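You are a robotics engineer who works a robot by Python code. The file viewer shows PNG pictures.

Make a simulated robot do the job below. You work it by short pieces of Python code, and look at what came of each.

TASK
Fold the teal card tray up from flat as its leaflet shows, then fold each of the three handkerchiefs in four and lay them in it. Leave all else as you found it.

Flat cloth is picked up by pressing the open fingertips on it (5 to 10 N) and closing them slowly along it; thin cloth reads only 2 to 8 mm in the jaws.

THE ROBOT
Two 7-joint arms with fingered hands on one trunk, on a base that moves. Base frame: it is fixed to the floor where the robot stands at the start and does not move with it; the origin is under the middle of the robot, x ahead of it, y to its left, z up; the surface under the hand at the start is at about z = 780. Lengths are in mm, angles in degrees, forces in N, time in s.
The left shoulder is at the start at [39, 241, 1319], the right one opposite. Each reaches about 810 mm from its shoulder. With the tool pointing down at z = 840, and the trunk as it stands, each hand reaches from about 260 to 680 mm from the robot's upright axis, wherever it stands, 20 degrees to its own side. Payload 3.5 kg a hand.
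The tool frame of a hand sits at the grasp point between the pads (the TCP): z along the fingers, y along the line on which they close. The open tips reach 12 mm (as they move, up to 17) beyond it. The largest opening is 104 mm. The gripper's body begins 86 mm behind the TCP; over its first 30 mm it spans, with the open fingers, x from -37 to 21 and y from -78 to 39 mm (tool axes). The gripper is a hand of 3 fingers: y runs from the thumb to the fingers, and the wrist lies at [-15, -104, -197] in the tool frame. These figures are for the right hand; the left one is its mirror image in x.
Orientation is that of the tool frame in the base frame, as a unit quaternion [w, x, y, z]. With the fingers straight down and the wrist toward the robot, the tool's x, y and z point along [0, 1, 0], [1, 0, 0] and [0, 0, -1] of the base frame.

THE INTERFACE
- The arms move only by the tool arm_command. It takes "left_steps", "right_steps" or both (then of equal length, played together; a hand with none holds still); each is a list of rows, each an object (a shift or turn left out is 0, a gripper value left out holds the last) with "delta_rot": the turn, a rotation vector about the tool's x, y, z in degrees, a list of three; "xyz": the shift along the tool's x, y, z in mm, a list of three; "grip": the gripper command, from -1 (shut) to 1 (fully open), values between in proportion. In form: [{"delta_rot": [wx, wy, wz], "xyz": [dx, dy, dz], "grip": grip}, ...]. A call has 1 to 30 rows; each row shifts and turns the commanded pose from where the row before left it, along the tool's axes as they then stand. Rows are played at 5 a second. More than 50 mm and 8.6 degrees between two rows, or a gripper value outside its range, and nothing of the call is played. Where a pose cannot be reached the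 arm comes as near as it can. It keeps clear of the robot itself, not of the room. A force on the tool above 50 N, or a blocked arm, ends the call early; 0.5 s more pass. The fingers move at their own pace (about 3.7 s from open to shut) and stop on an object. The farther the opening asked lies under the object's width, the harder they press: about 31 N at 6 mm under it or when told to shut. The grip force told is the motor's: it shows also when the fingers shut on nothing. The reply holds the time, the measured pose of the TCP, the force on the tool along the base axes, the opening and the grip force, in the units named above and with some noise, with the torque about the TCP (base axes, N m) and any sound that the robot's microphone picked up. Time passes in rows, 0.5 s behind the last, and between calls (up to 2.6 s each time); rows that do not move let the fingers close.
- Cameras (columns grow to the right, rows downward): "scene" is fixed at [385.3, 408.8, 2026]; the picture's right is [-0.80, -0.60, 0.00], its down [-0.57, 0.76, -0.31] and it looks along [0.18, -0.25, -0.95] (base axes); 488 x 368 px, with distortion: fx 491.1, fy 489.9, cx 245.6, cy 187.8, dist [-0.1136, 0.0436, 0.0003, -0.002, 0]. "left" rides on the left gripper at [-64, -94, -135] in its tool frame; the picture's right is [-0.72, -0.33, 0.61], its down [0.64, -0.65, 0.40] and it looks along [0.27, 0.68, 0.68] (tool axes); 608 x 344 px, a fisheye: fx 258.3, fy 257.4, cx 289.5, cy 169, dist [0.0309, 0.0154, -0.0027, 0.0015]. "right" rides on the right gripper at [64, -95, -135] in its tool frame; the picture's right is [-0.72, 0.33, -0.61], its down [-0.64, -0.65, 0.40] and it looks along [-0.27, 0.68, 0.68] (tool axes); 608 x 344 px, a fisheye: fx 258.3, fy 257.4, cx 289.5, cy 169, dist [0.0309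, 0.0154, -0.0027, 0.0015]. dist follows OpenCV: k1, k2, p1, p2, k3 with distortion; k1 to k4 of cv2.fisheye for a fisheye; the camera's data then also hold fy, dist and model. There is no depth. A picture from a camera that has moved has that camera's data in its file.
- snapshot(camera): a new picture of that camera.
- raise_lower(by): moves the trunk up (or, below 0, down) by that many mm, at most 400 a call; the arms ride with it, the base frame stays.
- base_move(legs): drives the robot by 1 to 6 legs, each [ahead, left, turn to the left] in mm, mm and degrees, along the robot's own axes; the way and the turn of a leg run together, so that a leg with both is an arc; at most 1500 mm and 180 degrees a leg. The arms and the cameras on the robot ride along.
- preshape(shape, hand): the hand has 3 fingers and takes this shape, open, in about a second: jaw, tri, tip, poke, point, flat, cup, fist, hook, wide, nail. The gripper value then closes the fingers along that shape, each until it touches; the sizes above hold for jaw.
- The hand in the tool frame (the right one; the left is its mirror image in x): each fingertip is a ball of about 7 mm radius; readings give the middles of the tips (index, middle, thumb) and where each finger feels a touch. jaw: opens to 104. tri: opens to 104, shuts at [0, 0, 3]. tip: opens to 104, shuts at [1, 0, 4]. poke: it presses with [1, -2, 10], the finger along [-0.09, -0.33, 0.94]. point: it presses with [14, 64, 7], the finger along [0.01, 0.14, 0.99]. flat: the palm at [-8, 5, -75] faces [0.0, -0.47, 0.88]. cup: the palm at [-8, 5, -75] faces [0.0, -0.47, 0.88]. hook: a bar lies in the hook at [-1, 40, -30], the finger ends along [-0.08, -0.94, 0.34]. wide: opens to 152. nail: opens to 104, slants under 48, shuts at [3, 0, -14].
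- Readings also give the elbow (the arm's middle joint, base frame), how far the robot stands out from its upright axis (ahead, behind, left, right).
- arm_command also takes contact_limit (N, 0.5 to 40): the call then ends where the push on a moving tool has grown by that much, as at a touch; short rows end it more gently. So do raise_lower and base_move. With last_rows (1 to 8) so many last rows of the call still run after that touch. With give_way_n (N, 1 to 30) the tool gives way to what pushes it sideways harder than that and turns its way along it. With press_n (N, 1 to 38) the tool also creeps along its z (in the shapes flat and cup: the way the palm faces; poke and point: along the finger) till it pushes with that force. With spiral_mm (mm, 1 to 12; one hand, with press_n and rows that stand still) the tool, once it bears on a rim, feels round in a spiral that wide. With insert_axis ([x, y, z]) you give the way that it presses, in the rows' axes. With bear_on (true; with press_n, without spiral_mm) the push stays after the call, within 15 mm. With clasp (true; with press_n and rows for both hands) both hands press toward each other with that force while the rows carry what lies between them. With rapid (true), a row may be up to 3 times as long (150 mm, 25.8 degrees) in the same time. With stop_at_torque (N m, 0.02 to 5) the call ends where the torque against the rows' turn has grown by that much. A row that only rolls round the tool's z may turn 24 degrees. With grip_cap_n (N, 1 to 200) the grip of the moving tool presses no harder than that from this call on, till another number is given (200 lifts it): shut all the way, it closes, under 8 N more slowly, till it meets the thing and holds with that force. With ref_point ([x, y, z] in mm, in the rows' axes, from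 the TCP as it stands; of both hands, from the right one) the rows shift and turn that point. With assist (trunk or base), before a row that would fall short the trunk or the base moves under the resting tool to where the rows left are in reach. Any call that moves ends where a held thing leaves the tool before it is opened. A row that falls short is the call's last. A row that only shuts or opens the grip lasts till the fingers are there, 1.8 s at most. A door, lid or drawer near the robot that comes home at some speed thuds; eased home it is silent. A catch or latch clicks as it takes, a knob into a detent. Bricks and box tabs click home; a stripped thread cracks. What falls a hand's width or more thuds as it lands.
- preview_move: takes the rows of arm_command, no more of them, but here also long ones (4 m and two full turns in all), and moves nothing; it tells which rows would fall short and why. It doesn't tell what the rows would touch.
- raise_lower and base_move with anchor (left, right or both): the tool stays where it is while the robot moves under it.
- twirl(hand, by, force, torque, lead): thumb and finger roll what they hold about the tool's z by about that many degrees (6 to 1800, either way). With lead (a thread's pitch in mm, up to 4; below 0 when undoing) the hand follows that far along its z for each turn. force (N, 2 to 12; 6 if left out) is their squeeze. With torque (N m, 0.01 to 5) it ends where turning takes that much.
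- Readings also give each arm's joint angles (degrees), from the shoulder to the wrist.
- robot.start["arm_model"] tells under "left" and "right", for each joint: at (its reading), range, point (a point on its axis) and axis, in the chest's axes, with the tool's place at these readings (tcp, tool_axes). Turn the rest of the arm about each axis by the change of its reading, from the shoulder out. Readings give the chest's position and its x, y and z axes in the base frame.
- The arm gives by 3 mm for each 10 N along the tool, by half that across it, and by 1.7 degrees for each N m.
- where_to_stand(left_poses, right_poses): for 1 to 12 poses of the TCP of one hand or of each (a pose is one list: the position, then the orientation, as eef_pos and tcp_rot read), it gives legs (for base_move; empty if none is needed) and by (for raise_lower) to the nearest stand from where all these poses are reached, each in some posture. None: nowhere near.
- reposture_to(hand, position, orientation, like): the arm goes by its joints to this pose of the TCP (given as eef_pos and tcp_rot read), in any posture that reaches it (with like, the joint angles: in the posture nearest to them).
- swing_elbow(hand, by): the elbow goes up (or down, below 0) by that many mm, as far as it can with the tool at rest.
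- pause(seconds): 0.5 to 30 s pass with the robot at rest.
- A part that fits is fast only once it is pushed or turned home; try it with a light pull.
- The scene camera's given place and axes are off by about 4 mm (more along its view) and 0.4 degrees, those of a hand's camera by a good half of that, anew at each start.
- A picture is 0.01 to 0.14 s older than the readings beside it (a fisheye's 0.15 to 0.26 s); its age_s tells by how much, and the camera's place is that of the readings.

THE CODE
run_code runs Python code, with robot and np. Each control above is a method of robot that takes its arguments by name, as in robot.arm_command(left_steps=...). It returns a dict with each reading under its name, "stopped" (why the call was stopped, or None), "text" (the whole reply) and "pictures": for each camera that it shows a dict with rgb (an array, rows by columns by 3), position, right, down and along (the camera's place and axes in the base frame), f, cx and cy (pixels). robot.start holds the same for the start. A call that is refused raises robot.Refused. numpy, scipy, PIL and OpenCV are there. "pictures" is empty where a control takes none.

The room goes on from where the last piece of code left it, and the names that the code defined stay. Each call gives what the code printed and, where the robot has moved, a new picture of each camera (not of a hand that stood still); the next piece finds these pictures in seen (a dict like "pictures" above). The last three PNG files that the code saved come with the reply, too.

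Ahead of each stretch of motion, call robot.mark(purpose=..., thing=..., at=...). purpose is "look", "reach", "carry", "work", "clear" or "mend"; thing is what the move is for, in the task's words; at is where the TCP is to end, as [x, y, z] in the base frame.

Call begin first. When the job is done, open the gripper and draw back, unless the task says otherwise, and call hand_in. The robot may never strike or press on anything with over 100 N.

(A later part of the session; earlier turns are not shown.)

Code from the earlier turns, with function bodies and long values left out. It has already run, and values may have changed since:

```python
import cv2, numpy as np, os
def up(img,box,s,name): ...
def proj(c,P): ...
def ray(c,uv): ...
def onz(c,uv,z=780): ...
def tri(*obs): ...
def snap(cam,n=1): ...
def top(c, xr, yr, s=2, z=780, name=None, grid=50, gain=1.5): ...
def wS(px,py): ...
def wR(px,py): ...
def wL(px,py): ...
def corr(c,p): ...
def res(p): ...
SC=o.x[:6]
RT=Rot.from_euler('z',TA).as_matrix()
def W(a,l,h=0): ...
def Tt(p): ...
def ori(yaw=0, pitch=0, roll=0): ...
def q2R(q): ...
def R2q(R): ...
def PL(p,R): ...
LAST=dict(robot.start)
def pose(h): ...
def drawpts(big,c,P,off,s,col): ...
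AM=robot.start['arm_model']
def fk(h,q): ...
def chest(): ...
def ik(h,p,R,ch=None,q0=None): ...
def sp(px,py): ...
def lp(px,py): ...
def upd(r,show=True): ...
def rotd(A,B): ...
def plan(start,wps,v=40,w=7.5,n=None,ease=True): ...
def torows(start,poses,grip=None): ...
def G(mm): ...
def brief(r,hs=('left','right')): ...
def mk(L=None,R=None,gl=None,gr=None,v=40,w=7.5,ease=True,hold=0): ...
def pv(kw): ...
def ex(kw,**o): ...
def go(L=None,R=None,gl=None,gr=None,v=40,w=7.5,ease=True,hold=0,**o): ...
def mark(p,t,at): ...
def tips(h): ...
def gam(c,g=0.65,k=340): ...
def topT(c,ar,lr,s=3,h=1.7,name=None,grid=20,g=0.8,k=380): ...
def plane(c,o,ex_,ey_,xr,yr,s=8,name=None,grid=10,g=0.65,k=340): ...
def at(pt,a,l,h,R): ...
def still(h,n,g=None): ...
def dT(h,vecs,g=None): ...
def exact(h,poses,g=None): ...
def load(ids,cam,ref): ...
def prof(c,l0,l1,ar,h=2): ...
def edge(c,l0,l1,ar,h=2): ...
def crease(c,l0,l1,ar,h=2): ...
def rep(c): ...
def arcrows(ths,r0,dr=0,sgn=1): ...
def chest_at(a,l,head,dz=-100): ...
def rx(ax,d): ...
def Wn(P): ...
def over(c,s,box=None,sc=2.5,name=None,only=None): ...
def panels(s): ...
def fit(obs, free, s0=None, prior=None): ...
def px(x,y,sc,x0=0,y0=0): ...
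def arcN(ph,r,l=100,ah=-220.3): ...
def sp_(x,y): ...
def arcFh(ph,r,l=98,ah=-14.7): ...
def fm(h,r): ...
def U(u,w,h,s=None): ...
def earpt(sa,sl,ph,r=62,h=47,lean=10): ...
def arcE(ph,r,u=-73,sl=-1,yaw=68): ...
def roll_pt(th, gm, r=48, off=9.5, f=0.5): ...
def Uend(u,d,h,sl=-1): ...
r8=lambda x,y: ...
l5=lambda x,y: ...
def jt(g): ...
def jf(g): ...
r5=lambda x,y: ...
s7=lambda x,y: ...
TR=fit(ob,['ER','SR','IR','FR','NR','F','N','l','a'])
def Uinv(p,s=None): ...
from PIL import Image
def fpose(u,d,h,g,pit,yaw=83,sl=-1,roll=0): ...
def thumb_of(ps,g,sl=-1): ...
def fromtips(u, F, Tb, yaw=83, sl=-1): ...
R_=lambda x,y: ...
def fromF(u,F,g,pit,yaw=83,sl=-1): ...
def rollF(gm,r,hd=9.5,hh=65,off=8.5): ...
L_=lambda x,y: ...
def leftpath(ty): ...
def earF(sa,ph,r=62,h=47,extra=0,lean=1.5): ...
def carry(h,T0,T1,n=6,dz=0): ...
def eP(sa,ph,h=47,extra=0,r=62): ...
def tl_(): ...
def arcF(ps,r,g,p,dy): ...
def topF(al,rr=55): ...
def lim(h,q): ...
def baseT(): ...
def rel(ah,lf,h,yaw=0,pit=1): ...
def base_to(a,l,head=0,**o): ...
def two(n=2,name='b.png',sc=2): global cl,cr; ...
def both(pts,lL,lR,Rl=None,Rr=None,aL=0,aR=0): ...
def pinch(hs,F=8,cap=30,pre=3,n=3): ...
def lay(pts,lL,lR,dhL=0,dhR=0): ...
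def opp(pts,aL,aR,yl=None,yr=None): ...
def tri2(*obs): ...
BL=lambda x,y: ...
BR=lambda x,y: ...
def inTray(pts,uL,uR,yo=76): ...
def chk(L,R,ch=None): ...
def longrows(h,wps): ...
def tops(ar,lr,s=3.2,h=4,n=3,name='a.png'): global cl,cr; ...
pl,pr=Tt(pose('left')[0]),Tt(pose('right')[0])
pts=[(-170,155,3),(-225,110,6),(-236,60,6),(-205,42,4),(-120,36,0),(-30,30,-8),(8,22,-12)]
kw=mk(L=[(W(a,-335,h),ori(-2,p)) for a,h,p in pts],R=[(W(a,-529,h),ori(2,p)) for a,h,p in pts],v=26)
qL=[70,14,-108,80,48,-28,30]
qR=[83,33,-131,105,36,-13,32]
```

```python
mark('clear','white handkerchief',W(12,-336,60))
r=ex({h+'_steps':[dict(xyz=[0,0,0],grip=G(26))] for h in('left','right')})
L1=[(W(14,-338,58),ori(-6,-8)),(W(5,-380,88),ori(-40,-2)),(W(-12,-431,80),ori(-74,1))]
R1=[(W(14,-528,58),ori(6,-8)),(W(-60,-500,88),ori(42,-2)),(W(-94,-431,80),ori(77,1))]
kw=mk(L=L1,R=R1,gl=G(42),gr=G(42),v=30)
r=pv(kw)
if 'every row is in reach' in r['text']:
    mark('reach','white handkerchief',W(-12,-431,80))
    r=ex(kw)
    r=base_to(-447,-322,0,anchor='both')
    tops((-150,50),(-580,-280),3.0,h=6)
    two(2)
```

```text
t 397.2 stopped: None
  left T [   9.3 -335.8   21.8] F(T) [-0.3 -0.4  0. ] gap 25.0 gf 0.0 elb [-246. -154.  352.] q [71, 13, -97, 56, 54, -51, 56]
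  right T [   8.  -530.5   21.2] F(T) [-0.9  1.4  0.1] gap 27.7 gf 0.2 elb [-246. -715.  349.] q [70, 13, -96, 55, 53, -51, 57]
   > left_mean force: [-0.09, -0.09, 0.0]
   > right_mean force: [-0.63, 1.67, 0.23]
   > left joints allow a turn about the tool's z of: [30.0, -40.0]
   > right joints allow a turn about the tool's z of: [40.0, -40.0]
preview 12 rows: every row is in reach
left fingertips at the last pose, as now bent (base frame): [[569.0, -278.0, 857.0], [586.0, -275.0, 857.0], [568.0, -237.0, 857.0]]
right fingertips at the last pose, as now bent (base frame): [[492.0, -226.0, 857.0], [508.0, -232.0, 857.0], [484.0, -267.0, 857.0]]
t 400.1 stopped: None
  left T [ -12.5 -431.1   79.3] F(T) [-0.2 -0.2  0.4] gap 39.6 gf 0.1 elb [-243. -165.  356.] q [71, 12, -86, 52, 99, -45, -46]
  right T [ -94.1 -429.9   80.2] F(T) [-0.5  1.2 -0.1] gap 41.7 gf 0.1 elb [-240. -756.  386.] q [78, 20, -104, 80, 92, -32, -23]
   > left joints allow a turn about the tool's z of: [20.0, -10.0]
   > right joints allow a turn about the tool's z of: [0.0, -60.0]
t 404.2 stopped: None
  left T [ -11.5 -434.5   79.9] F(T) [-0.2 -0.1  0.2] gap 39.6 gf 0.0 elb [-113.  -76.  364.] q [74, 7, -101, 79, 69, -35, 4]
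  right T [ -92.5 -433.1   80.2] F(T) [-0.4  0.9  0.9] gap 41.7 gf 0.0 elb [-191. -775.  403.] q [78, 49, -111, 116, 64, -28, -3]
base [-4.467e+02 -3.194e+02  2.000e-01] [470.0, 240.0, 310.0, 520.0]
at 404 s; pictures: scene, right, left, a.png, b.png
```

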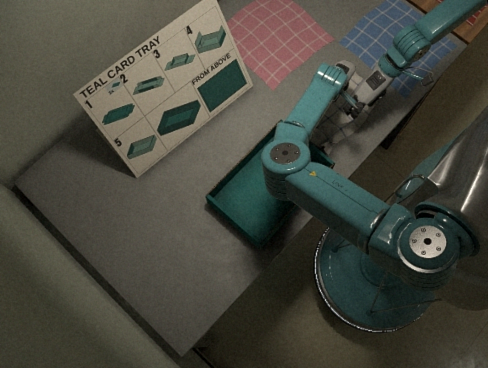

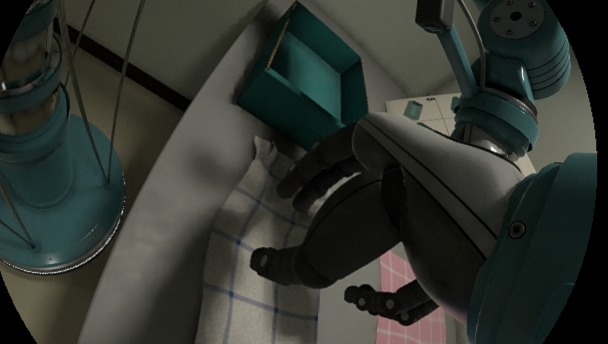

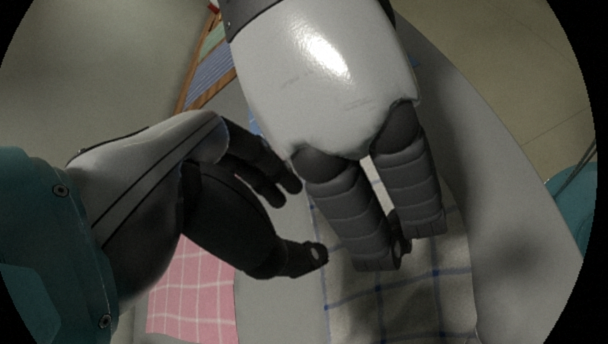

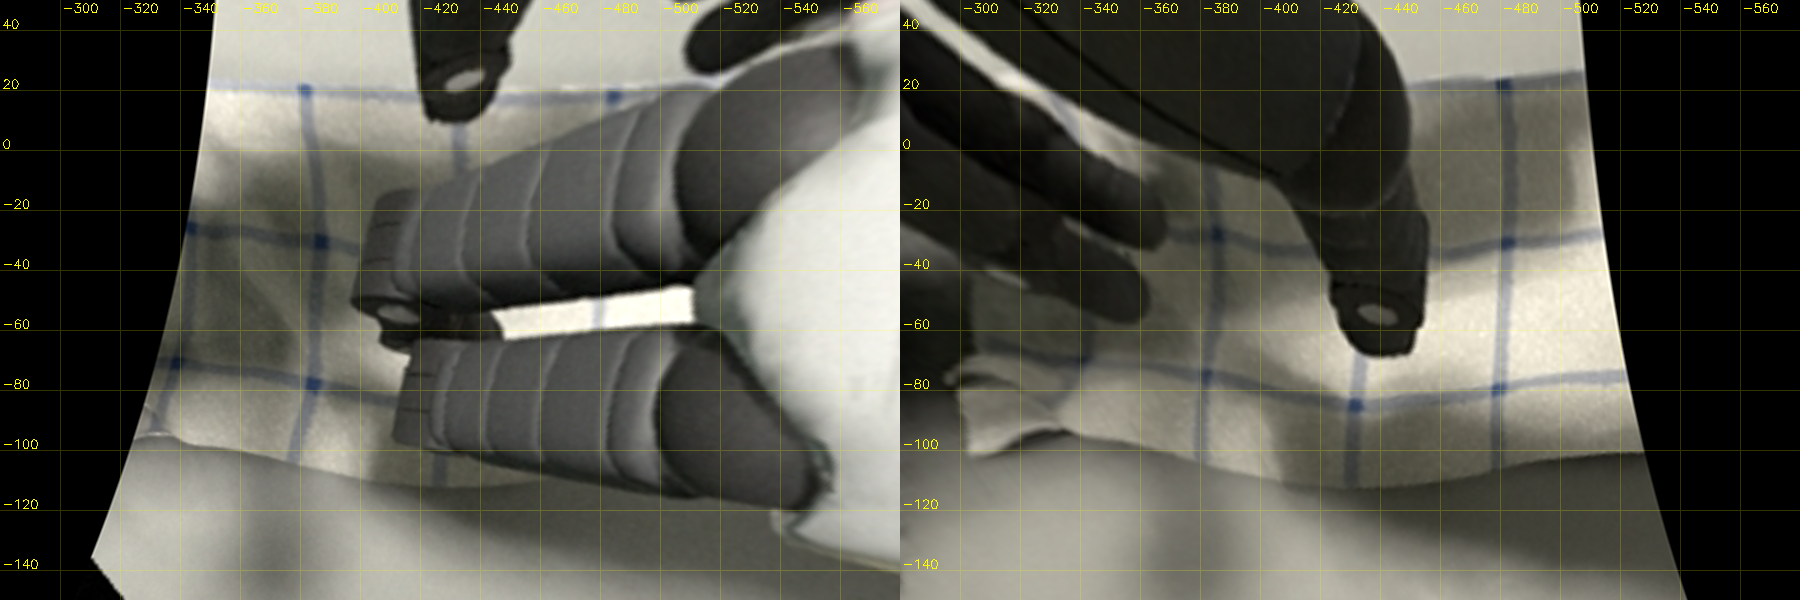

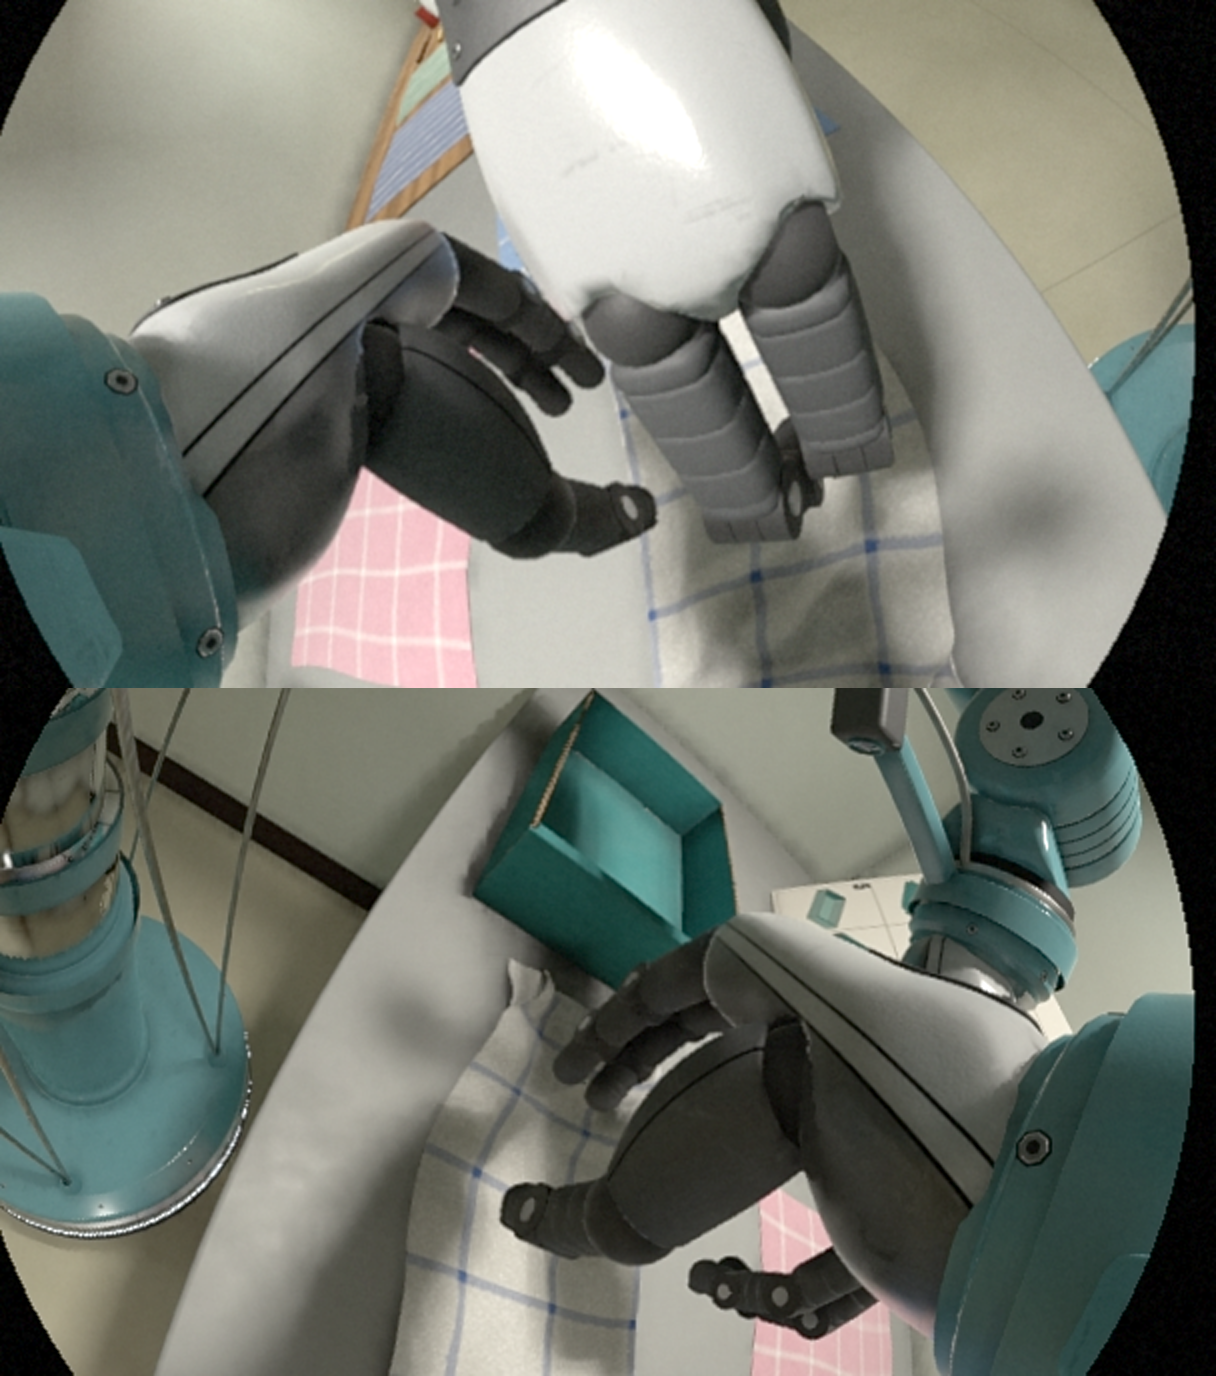

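```python
YL,YR=-80,80
def opp2(pts,aL,aR): return dict(L=[(W(aL,l,h),ori(YL,1)) for l,h in pts],R=[(W(aR,l,h),ori(YR,1)) for l,h in pts])
allp=[(-432,17),(-425,80),(-385,150),(-340,150),(-300,134),(-266,122),(-215,104),(-165,82),(-126,62),(-115,26)]
d=opp2(allp,-8,-86)
r2=robot.preview_move(left_steps=longrows('left',d['L']),right_steps=longrows('right',d['R']));print(r2['text'][:900])
if 'every row is in reach' in r2['text']:
    mark('reach','white handkerchief',W(-7,-433,17))
    r=go(L=[(W(-7,-433,45),ori(YL,1)),(W(-7,-433,17),ori(YL,1))],R=[(W(-85,-431,45),ori(YR,1)),(W(-85,-431,17),ori(YR,1))],gl=G(42),gr=G(42),v=22)
    r=pinch(['left','right'],F=8)
    mark('work','white handkerchief',W(-10,-365,152))
    r=go(**opp2([(-431,60),(-415,125),(-365,152)],-10,-88),v=24)
    robot.snapshot(camera='left');robot.snapshot(camera='left')
    two(2)
```

```text
every row is in reach
left fingertips at the last pose, as now bent (base frame): [[607.0, 29.0, 803.0], [624.0, 30.0, 803.0], [609.0, 86.0, 803.0]]
right fingertips at the last pose, as now bent (base frame): [[535.0, 94.0, 803.0], [552.0, 89.0, 803.0], [525.0, 38.0, 803.0]]
t 405.5 stopped: None
  left T [  -7.5 -432.9   16.3] F(T) [ 0.2 -0.4  0.4] gap 39.6 gf 0.1 elb [-132. -100.  327.] q [66, 2, -100, 63, 83, -32, -23]
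  right T [ -84.8 -430.7   16.6] F(T) [-0.6  1.   0.8] gap 41.7 gf 0.0 elb [-177. -748.  376.] q [73, 42, -115, 103, 73, -20, -17]
   > left joints allow a turn about the tool's z of: [0.0, 0.0]
   > right joints allow a turn about the tool's z of: [0.0, 0.0]
t 409.1 stopped: None
  left T [  -6.8 -434.1   13. ] F(T) [-2.1  0.5  8.1] gap 0.0 gf 30.2 elb [-132. -102.  325.] q [66, 2, -100, 62, 83, -31, -23]
  right T [ -83.  -429.6   13. ] F(T) [1.3 1.6 7.2] gap 0.0 gf 29.8 elb [-177. -746.  374.] q [73, 42, -115, 102, 73, -19, -18]
   > left_mean force: [-1.06, 0.37, 7.23]
   > right_mean force: [0.46, 0.33, 7.14]
   > left joints allow a turn about the tool's z of: [0.0, 0.0]
   > right joints allow a turn about the tool's z of: [0.0, 0.0]
left [[-6.0, 4.1, 3.7], [8.7, 1.6, 3.0], [-1.2, -10.1, 2.7]]
right [[6.2, 2.1, 4.4], [-10.5, 2.3, 4.7], [-1.0, -8.6, 3.0]]
t 411.4 stopped: None
  left T [ -10.  -364.3  148. ] F(T) [-1.9 -0.9 -0.2] gap 0.0 gf 30.1 elb [-112.   -0.  402.] q [80, 21, -96, 94, 80, -42, -8]
  right T [ -88.7 -365.6  148.9] F(T) [ 0.1 17.9 -8. ] gap 0.0 gf 29.3 elb [-151. -735.  427.] q [85, 40, -106, 119, 70, -37, 4]
   > left joints allow a turn about the tool's z of: [90.0, -70.0]
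   > right joints allow a turn about the tool's z of: [140.0, -90.0]
at 412 s; pictures: scene, right, left, b.png
```

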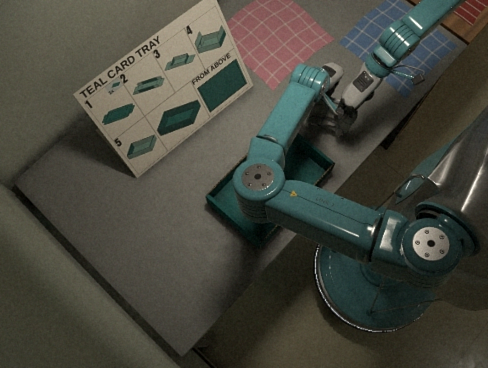

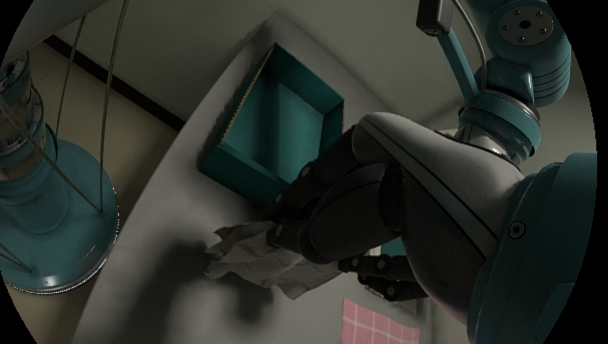

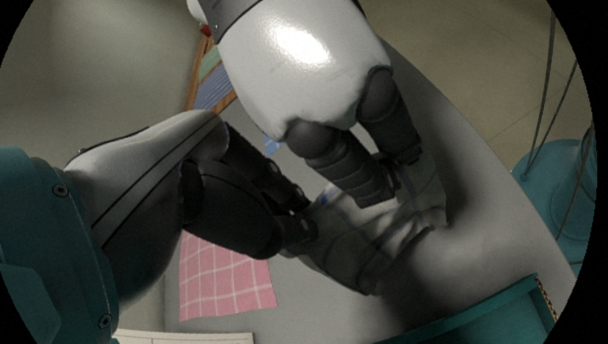

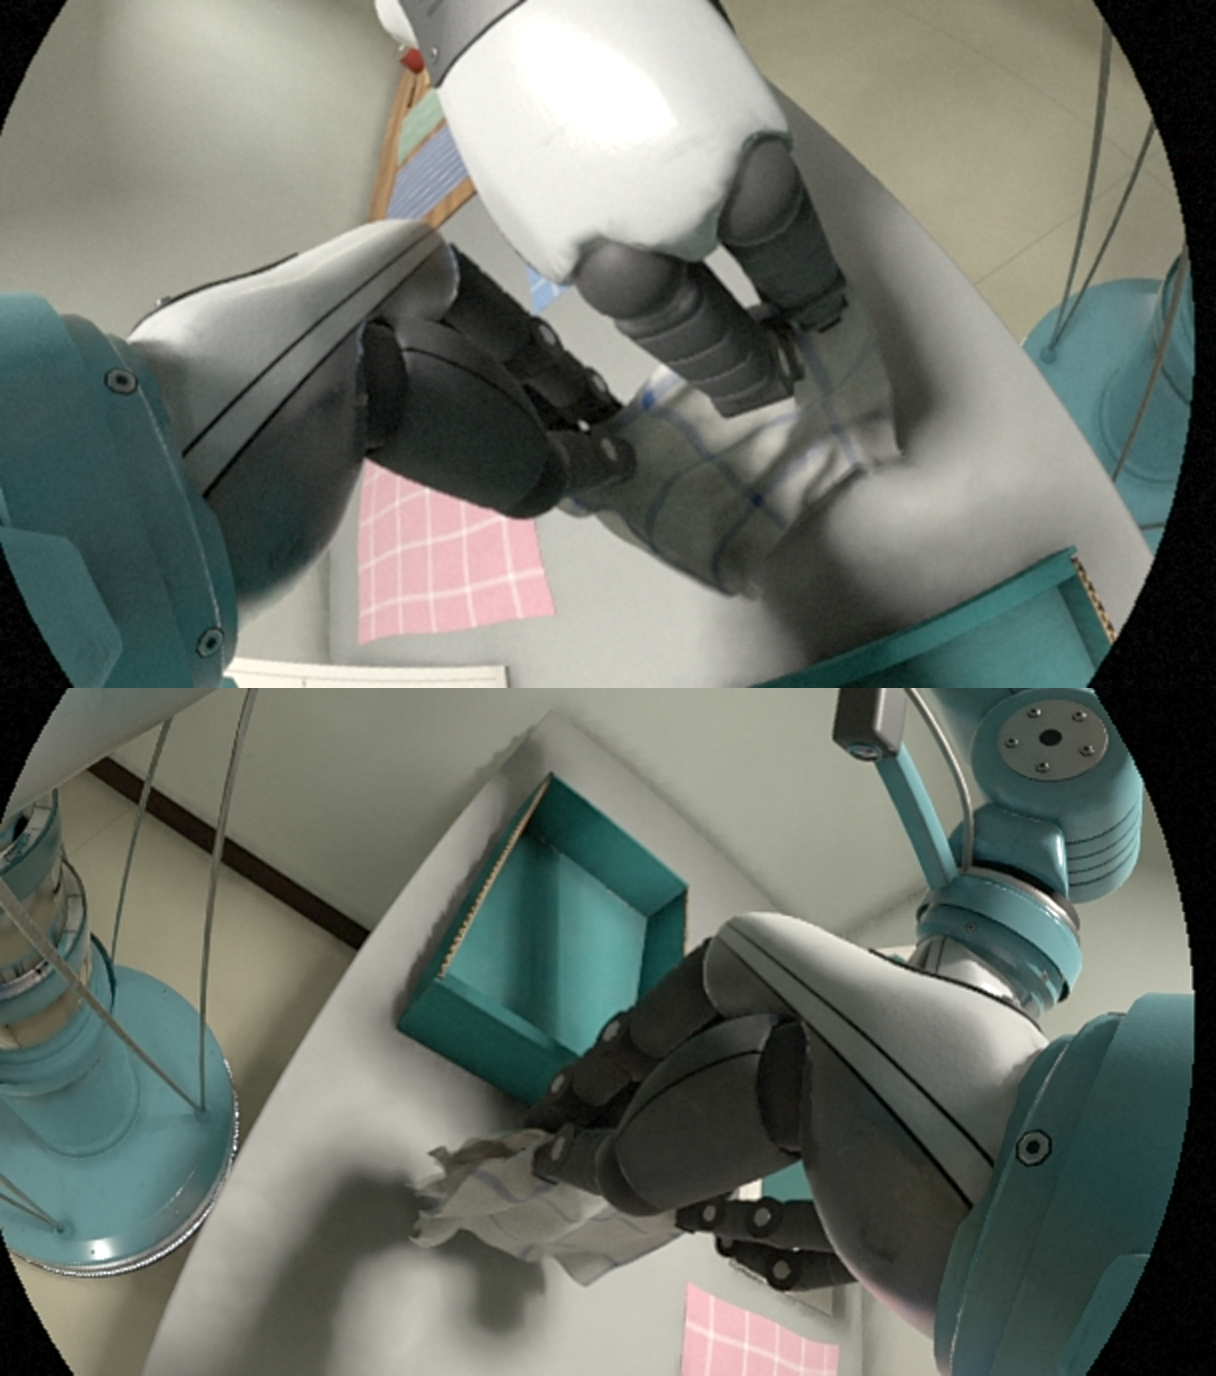

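```python
r=robot.snapshot(camera='scene')
print(r['text'][:1500])
print({k:v for k,v in LAST.items() if 'torque' in k or 'touch' in k})
```

```text
taken
{'left_torque': [0.07, -0.01, 0.01], 'right_torque': [-0.16, 0.11, 0.07], 'right_touch': [None, None, [3.4, -14.3, 12.0]], 'left_touch': [None, None, [-3.8, -15.8, 12.0]]}
at 414 s; pictures: none, as the robot has not moved
```

```python
r=upd(robot.pause(seconds=0.5),False);brief(r);print(r['left_fingertips'],r['right_fingertips'])
```

```text
t 414.1 stopped: None
  left T [ -10.1 -364.1  148. ] F(T) [-0.3 -0.7  0.1] gap 0.0 gf 29.4 elb [-112.   -0.  402.] q [80, 21, -96, 94, 80, -42, -8]
  right T [ -88.2 -366.   148.6] F(T) [-0.   1.3  0.7] gap 0.0 gf 29.5 elb [-151. -736.  427.] q [85, 40, -106, 119, 70, -37, 4]
   > left_mean force: [-0.38, -0.42, 0.14]
   > right_mean force: [0.06, 1.09, 0.75]
[[-5.7, 4.5, 5.4], [10.3, 1.1, 2.8], [-1.2, -10.1, 2.7]] [[5.6, -0.1, 3.4], [-11.5, 2.9, 6.2], [-3.1, -8.0, 3.4]]
at 414 s; pictures: scene
```

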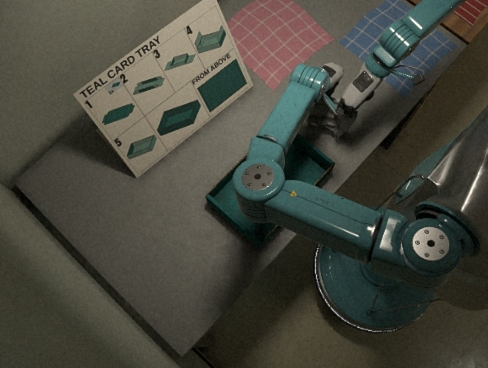

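```python
mark('carry','white handkerchief',W(-11,-114,27))
r=go(**opp2([(-310,138),(-266,124),(-215,105),(-165,83),(-126,63),(-114,27)],-11,-89),v=18)
two(2)
sc=corr(snap('scene',8),SC)
topT(sc,(-180,100),(-330,60),s=3,h=6,name='a.png',grid=20,g=0.8,k=400)
```

```text
t 418.2 stopped: None
  left T [ -12.5 -113.3   27.9] F(T) [ 0.  -0.3  0.3] gap 0.0 gf 30.5 elb [-216.  134.  363.] q [62, 51, -92, 86, 109, -38, -65]
  right T [ -88.1 -114.1   26.6] F(T) [-0.7  1.3  1.7] gap 0.0 gf 29.8 elb [-167. -482.  296.] q [57, -10, -93, 64, 55, -40, -2]
   > left joints allow a turn about the tool's z of: [140.0, -10.0]
   > right joints allow a turn about the tool's z of: [50.0, -30.0]
at 420 s; pictures: scene, right, left, b.png, a.png
```

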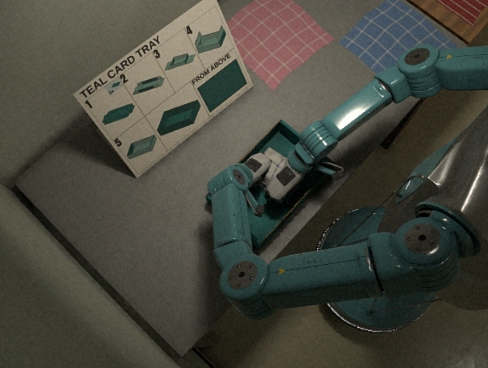

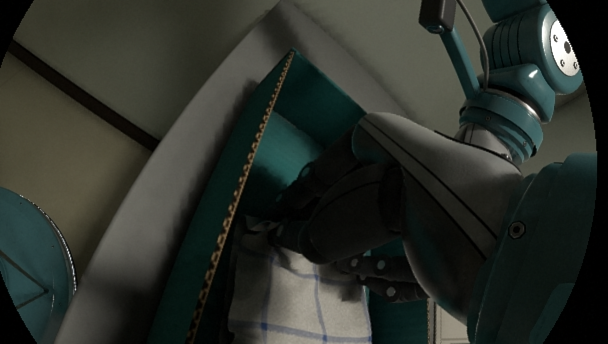

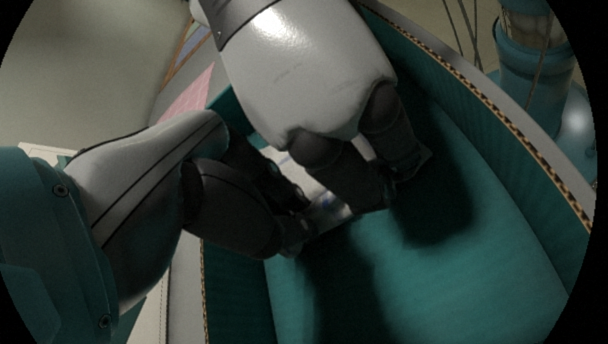

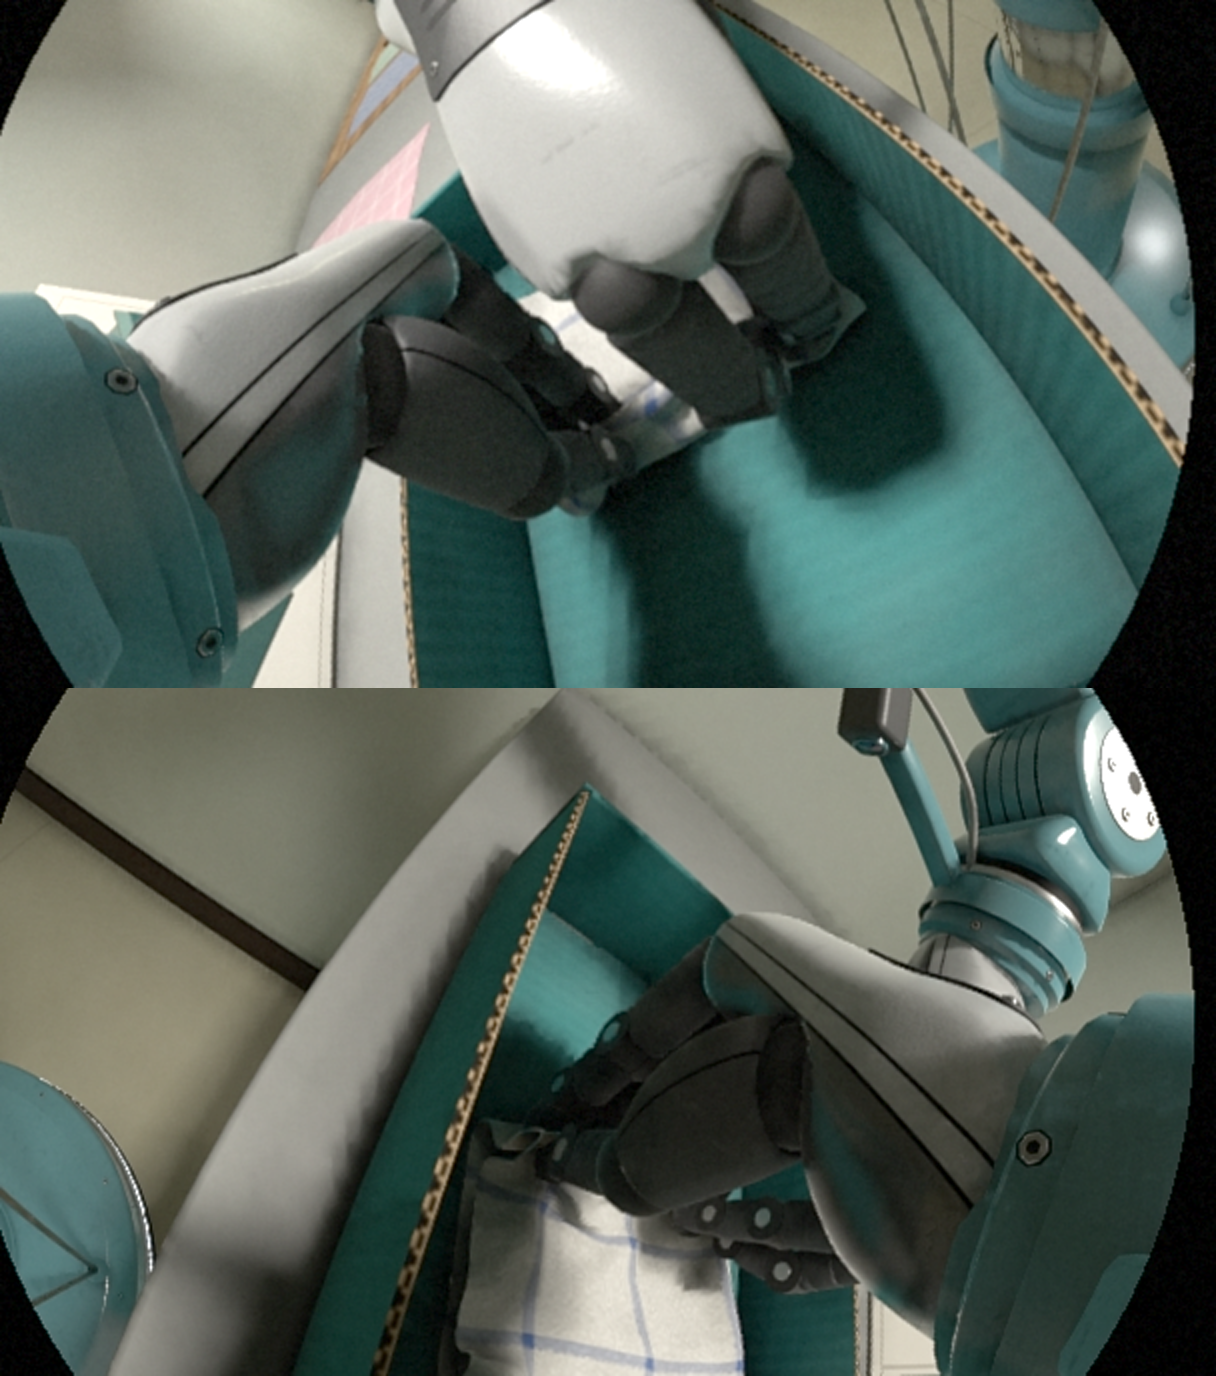

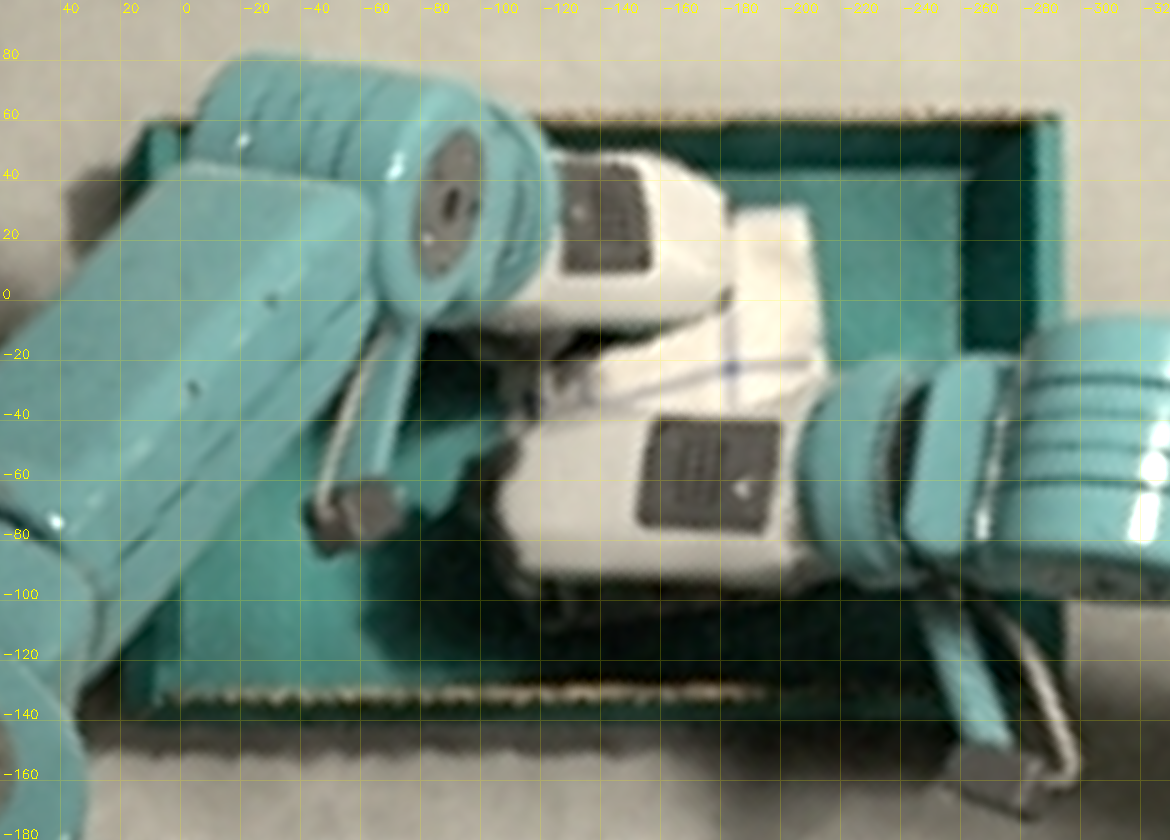

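```python
mark('carry','white handkerchief',W(-11,-96,28))
r=go(**opp2([(-96,28)],-11,-89),v=10)
mark('clear','white handkerchief',W(-11,-90,110))
r=ex({h+'_steps':[dict(xyz=[0,0,0],grip=G(26))] for h in('left','right')})
L1=[(W(-11,-92,60),ori(YL,1)),(W(-11,-95,115),ori(-72,1)),(W(-20,-200,130),ori(-40,1)),(W(-30,-290,130),ori(-8,1))]
R1=[(W(-89,-92,60),ori(YR,1)),(W(-89,-110,115),ori(74,1)),(W(-70,-300,130),ori(42,1)),(W(-30,-490,130),ori(8,1))]
kw=mk(L=L1,R=R1,gl=G(42),gr=G(42),v=34)
r=pv(kw)
if 'every row is in reach' in r['text']:
    r=ex(kw)
    two(2)
    sc=corr(snap('scene',8),SC)
    topT(sc,(-180,100),(-330,60),s=3,h=6,name='a.png',grid=20,g=0.8,k=400)
```

```text
t 421.4 stopped: None
  left T [-11.5 -96.7  27.7] F(T) [-0.5 -0.7  0.1] gap 0.0 gf 30.2 elb [-222.  140.  363.] q [61, 52, -90, 85, 111, -39, -68]
  right T [-88.8 -96.6  27.6] F(T) [-0.2  1.   0.4] gap 0.0 gf 30.0 elb [-172. -462.  299.] q [56, -14, -93, 59, 55, -40, -3]
   > left joints allow a turn about the tool's z of: [140.0, -20.0]
   > right joints allow a turn about the tool's z of: [40.0, -20.0]
t 423.2 stopped: None
  left T [-11.4 -96.9  27.8] F(T) [-0.5 -0.8  0.2] gap 25.6 gf 0.0 elb [-221.  139.  363.] q [61, 52, -90, 85, 110, -39, -68]
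  right T [-89.2 -95.9  27.7] F(T) [-0.2  0.2  0. ] gap 25.5 gf 0.0 elb [-173. -462.  299.] q [56, -14, -93, 59, 55, -40, -3]
   > left_mean force: [-0.52, -0.51, 0.01]
   > right_mean force: [-0.3, 0.86, 0.16]
   > left joints allow a turn about the tool's z of: [140.0, -20.0]
   > right joints allow a turn about the tool's z of: [40.0, -20.0]
preview 16 rows: every row is in reach
left fingertips at the last pose, as now bent (base frame): [[586.0, -125.0, 906.0], [591.0, -109.0, 906.0], [548.0, -109.0, 906.0]]
right fingertips at the last pose, as now bent (base frame): [[568.0, -308.0, 906.0], [568.0, -325.0, 906.0], [527.0, -315.0, 906.0]]
t 426.8 stopped: None
  left T [ -31.  -289.7  130.1] F(T) [-0.4 -0.4  0.3] gap 40.0 gf 0.0 elb [-158.   20.  317.] q [60, 25, -86, 118, 19, -89, 81]
  right T [ -29.9 -490.3  129.9] F(T) [-0.7  1.6 -0.5] gap 39.8 gf 0.2 elb [-242. -780.  331.] q [49, 51, -72, 129, 22, -76, 68]
   > left joints allow a turn about the tool's z of: [240.0, -90.0]
   > right joints allow a turn about the tool's z of: [100.0, -230.0]
at 427 s; pictures: scene, right, left, b.png, a.png
```

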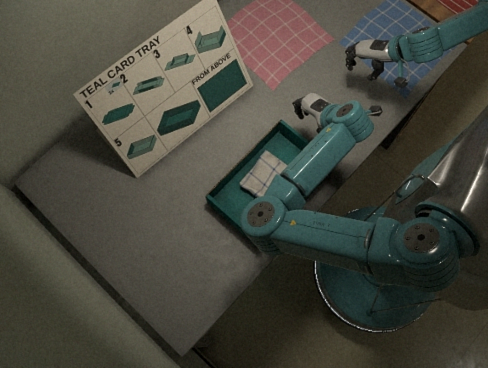

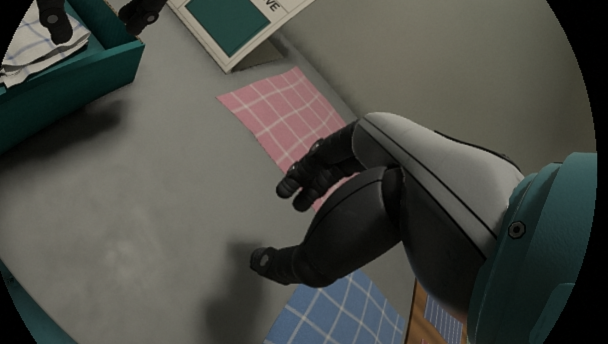

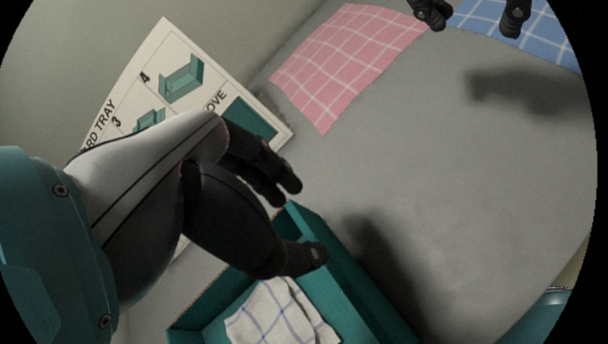

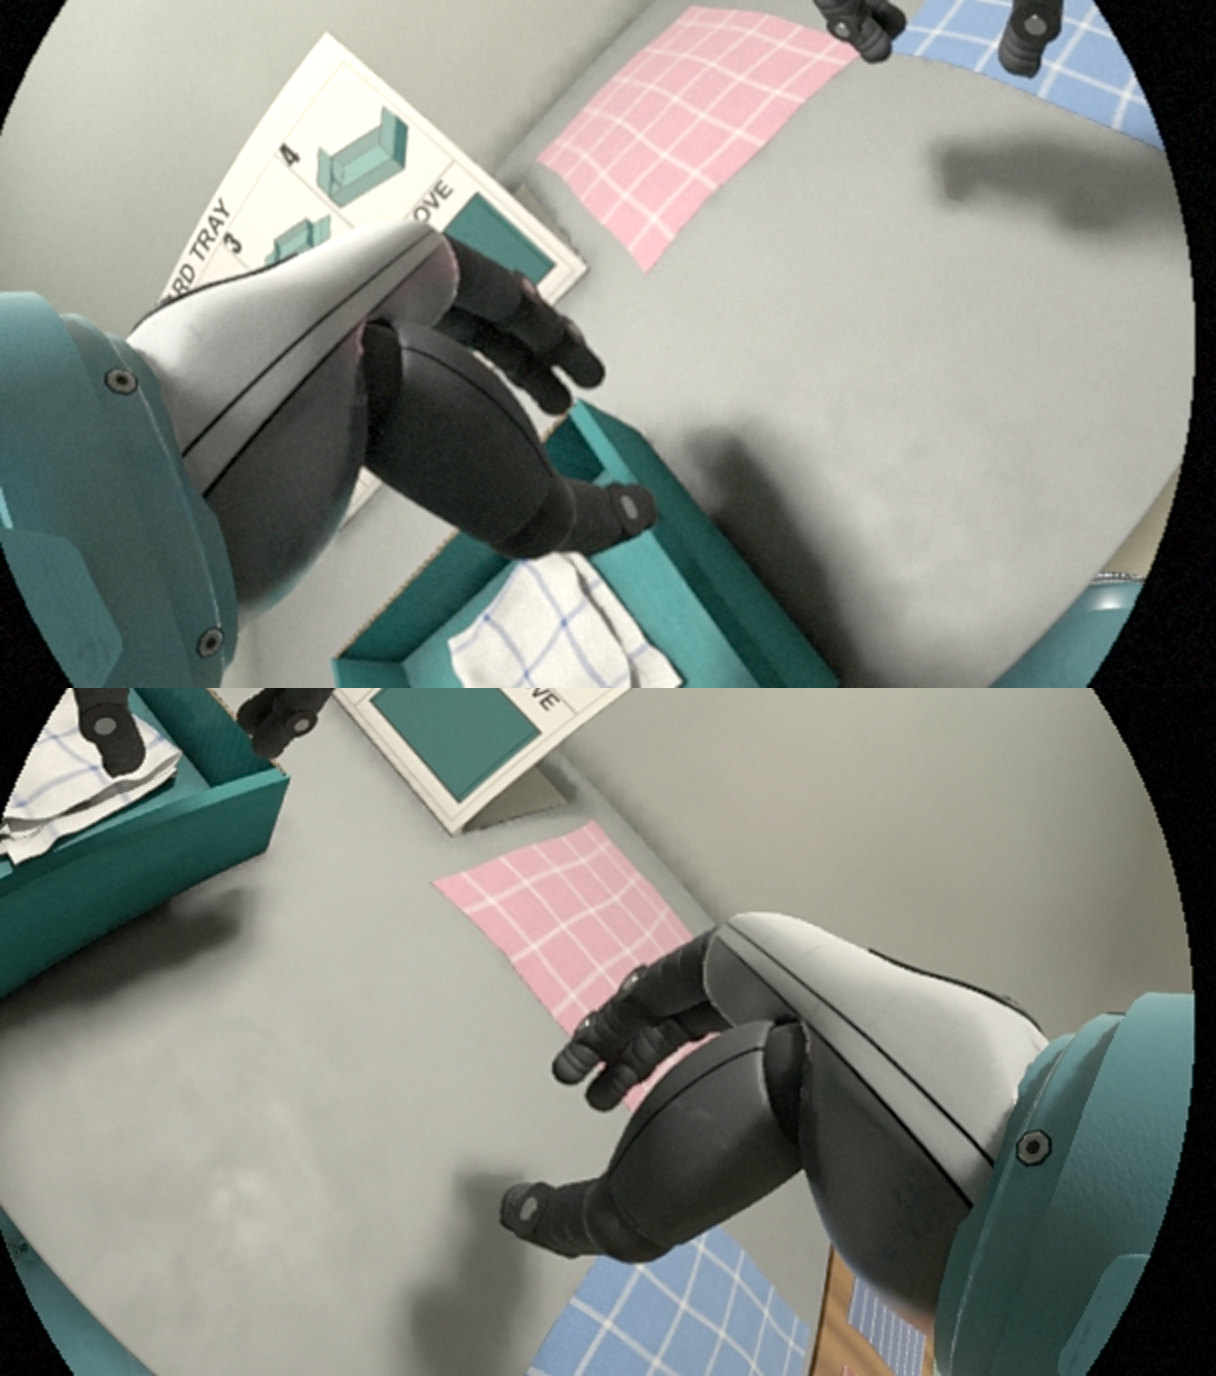

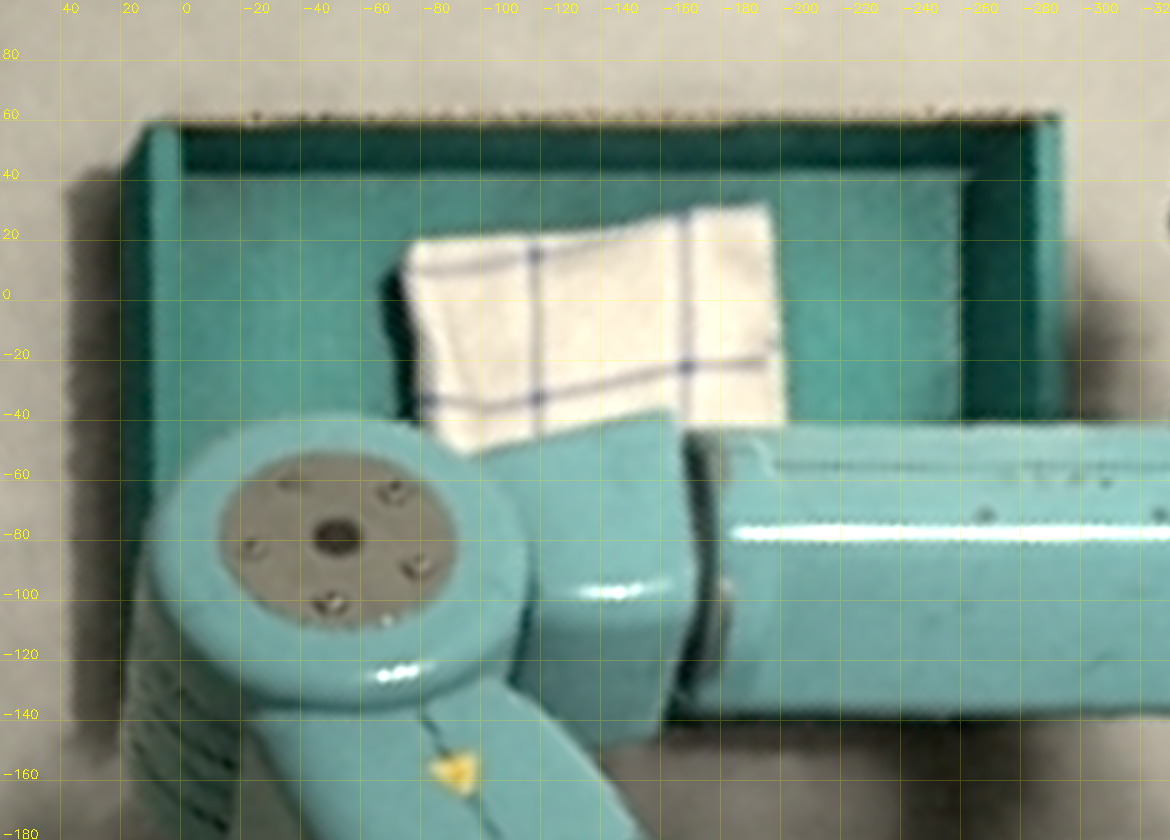

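```python
cl=snap('left',4);cr=snap('right',4)
br,_=tri2(BL(588,268),BR(456,835));print('leaflet BR',br)
e=np.array([232-190,93+320,0.]);e/=np.linalg.norm(e)
c,p=BL(326,32);o=Tt(c['position']);d=RT.T@ray(c,p);t=((br-o)@e)/(d@e);print('leaflet TR',(o+t*d).round())
c,p=BR(572,806);o=Tt(c['position']);d=RT.T@ray(c,p);print('stand foot',(o+d*(0-o[2])/d[2]).round())
sc=corr(snap('scene',8),SC)
A=topT(sc,(100,420),(-660,-300),s=2.5,h=1.5,grid=20,g=0.9,k=400);B=topT(cl,(100,420),(-660,-300),s=2.5,h=1.5,grid=20,g=0.9,k=400)
Image.fromarray(np.hstack([A,B])).save('a.png')
for ba,dz in[(-410,-60),(-410,-120),(-410,-180),(-425,-180)]:
    ch=chest_at(ba,-500,0,dz=dz)
    for hh,a,l,y in(('left',270,-394,-4),('right',256,-590,-4)):
        e_,q,el=ik(hh,W(a,l,12),ori(y,1),ch,[71,14,-97,56,54,-51,57]);print(ba,dz,hh,round(e_,1),q.round(),el.round())
print([ (k,LAST[k]) for k in LAST if 'trunk' in k or 'chest' in k])
```

```text
leaflet BR [ 227.9 -313.7  -18.5]
leaflet TR [ 340. -325.  268.]
stand foot [ 395. -345.    0.]
-410 -60 left 9.6 [ 68.  -5. -96.  11.  66. -26.  31.] [ -90. -316.  338.]
-410 -60 right 3.4 [ 67.  -9. -96.  11.  54. -31.  50.] [ -95. -667.  338.]
-410 -120 left 0.0 [ 77.  11. -96.  47.  49. -41.  54.] [ -57. -232.  309.]
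-410 -120 right 0.0 [ 77.   9. -96.  51.  42. -49.  69.] [ -57. -761.  308.]
-410 -180 left 0.0 [ 84.  18. -93.  64.  48. -52.  58.] [ -39. -192.  277.]
-410 -180 right 0.0 [ 84.  16. -93.  67.  42. -60.  71.] [ -38. -797.  274.]
-425 -180 left 0.0 [ 84.  16. -93.  58.  50. -50.  54.] [ -51. -206.  278.]
-425 -180 right 0.0 [ 84.  14. -94.  61.  44. -57.  68.] [ -50. -784.  276.]
[('trunk travel left (down, up)', [-354.0, 401.0]), ('chest position', [184.7, -105.3, 1259.2]), ('chest axes', [[0.9897, -0.1125, -0.0887], [0.1129, 0.9936, 0.0], [0.0881, -0.01, 0.9961]])]
at 427 s; pictures: a.png
```

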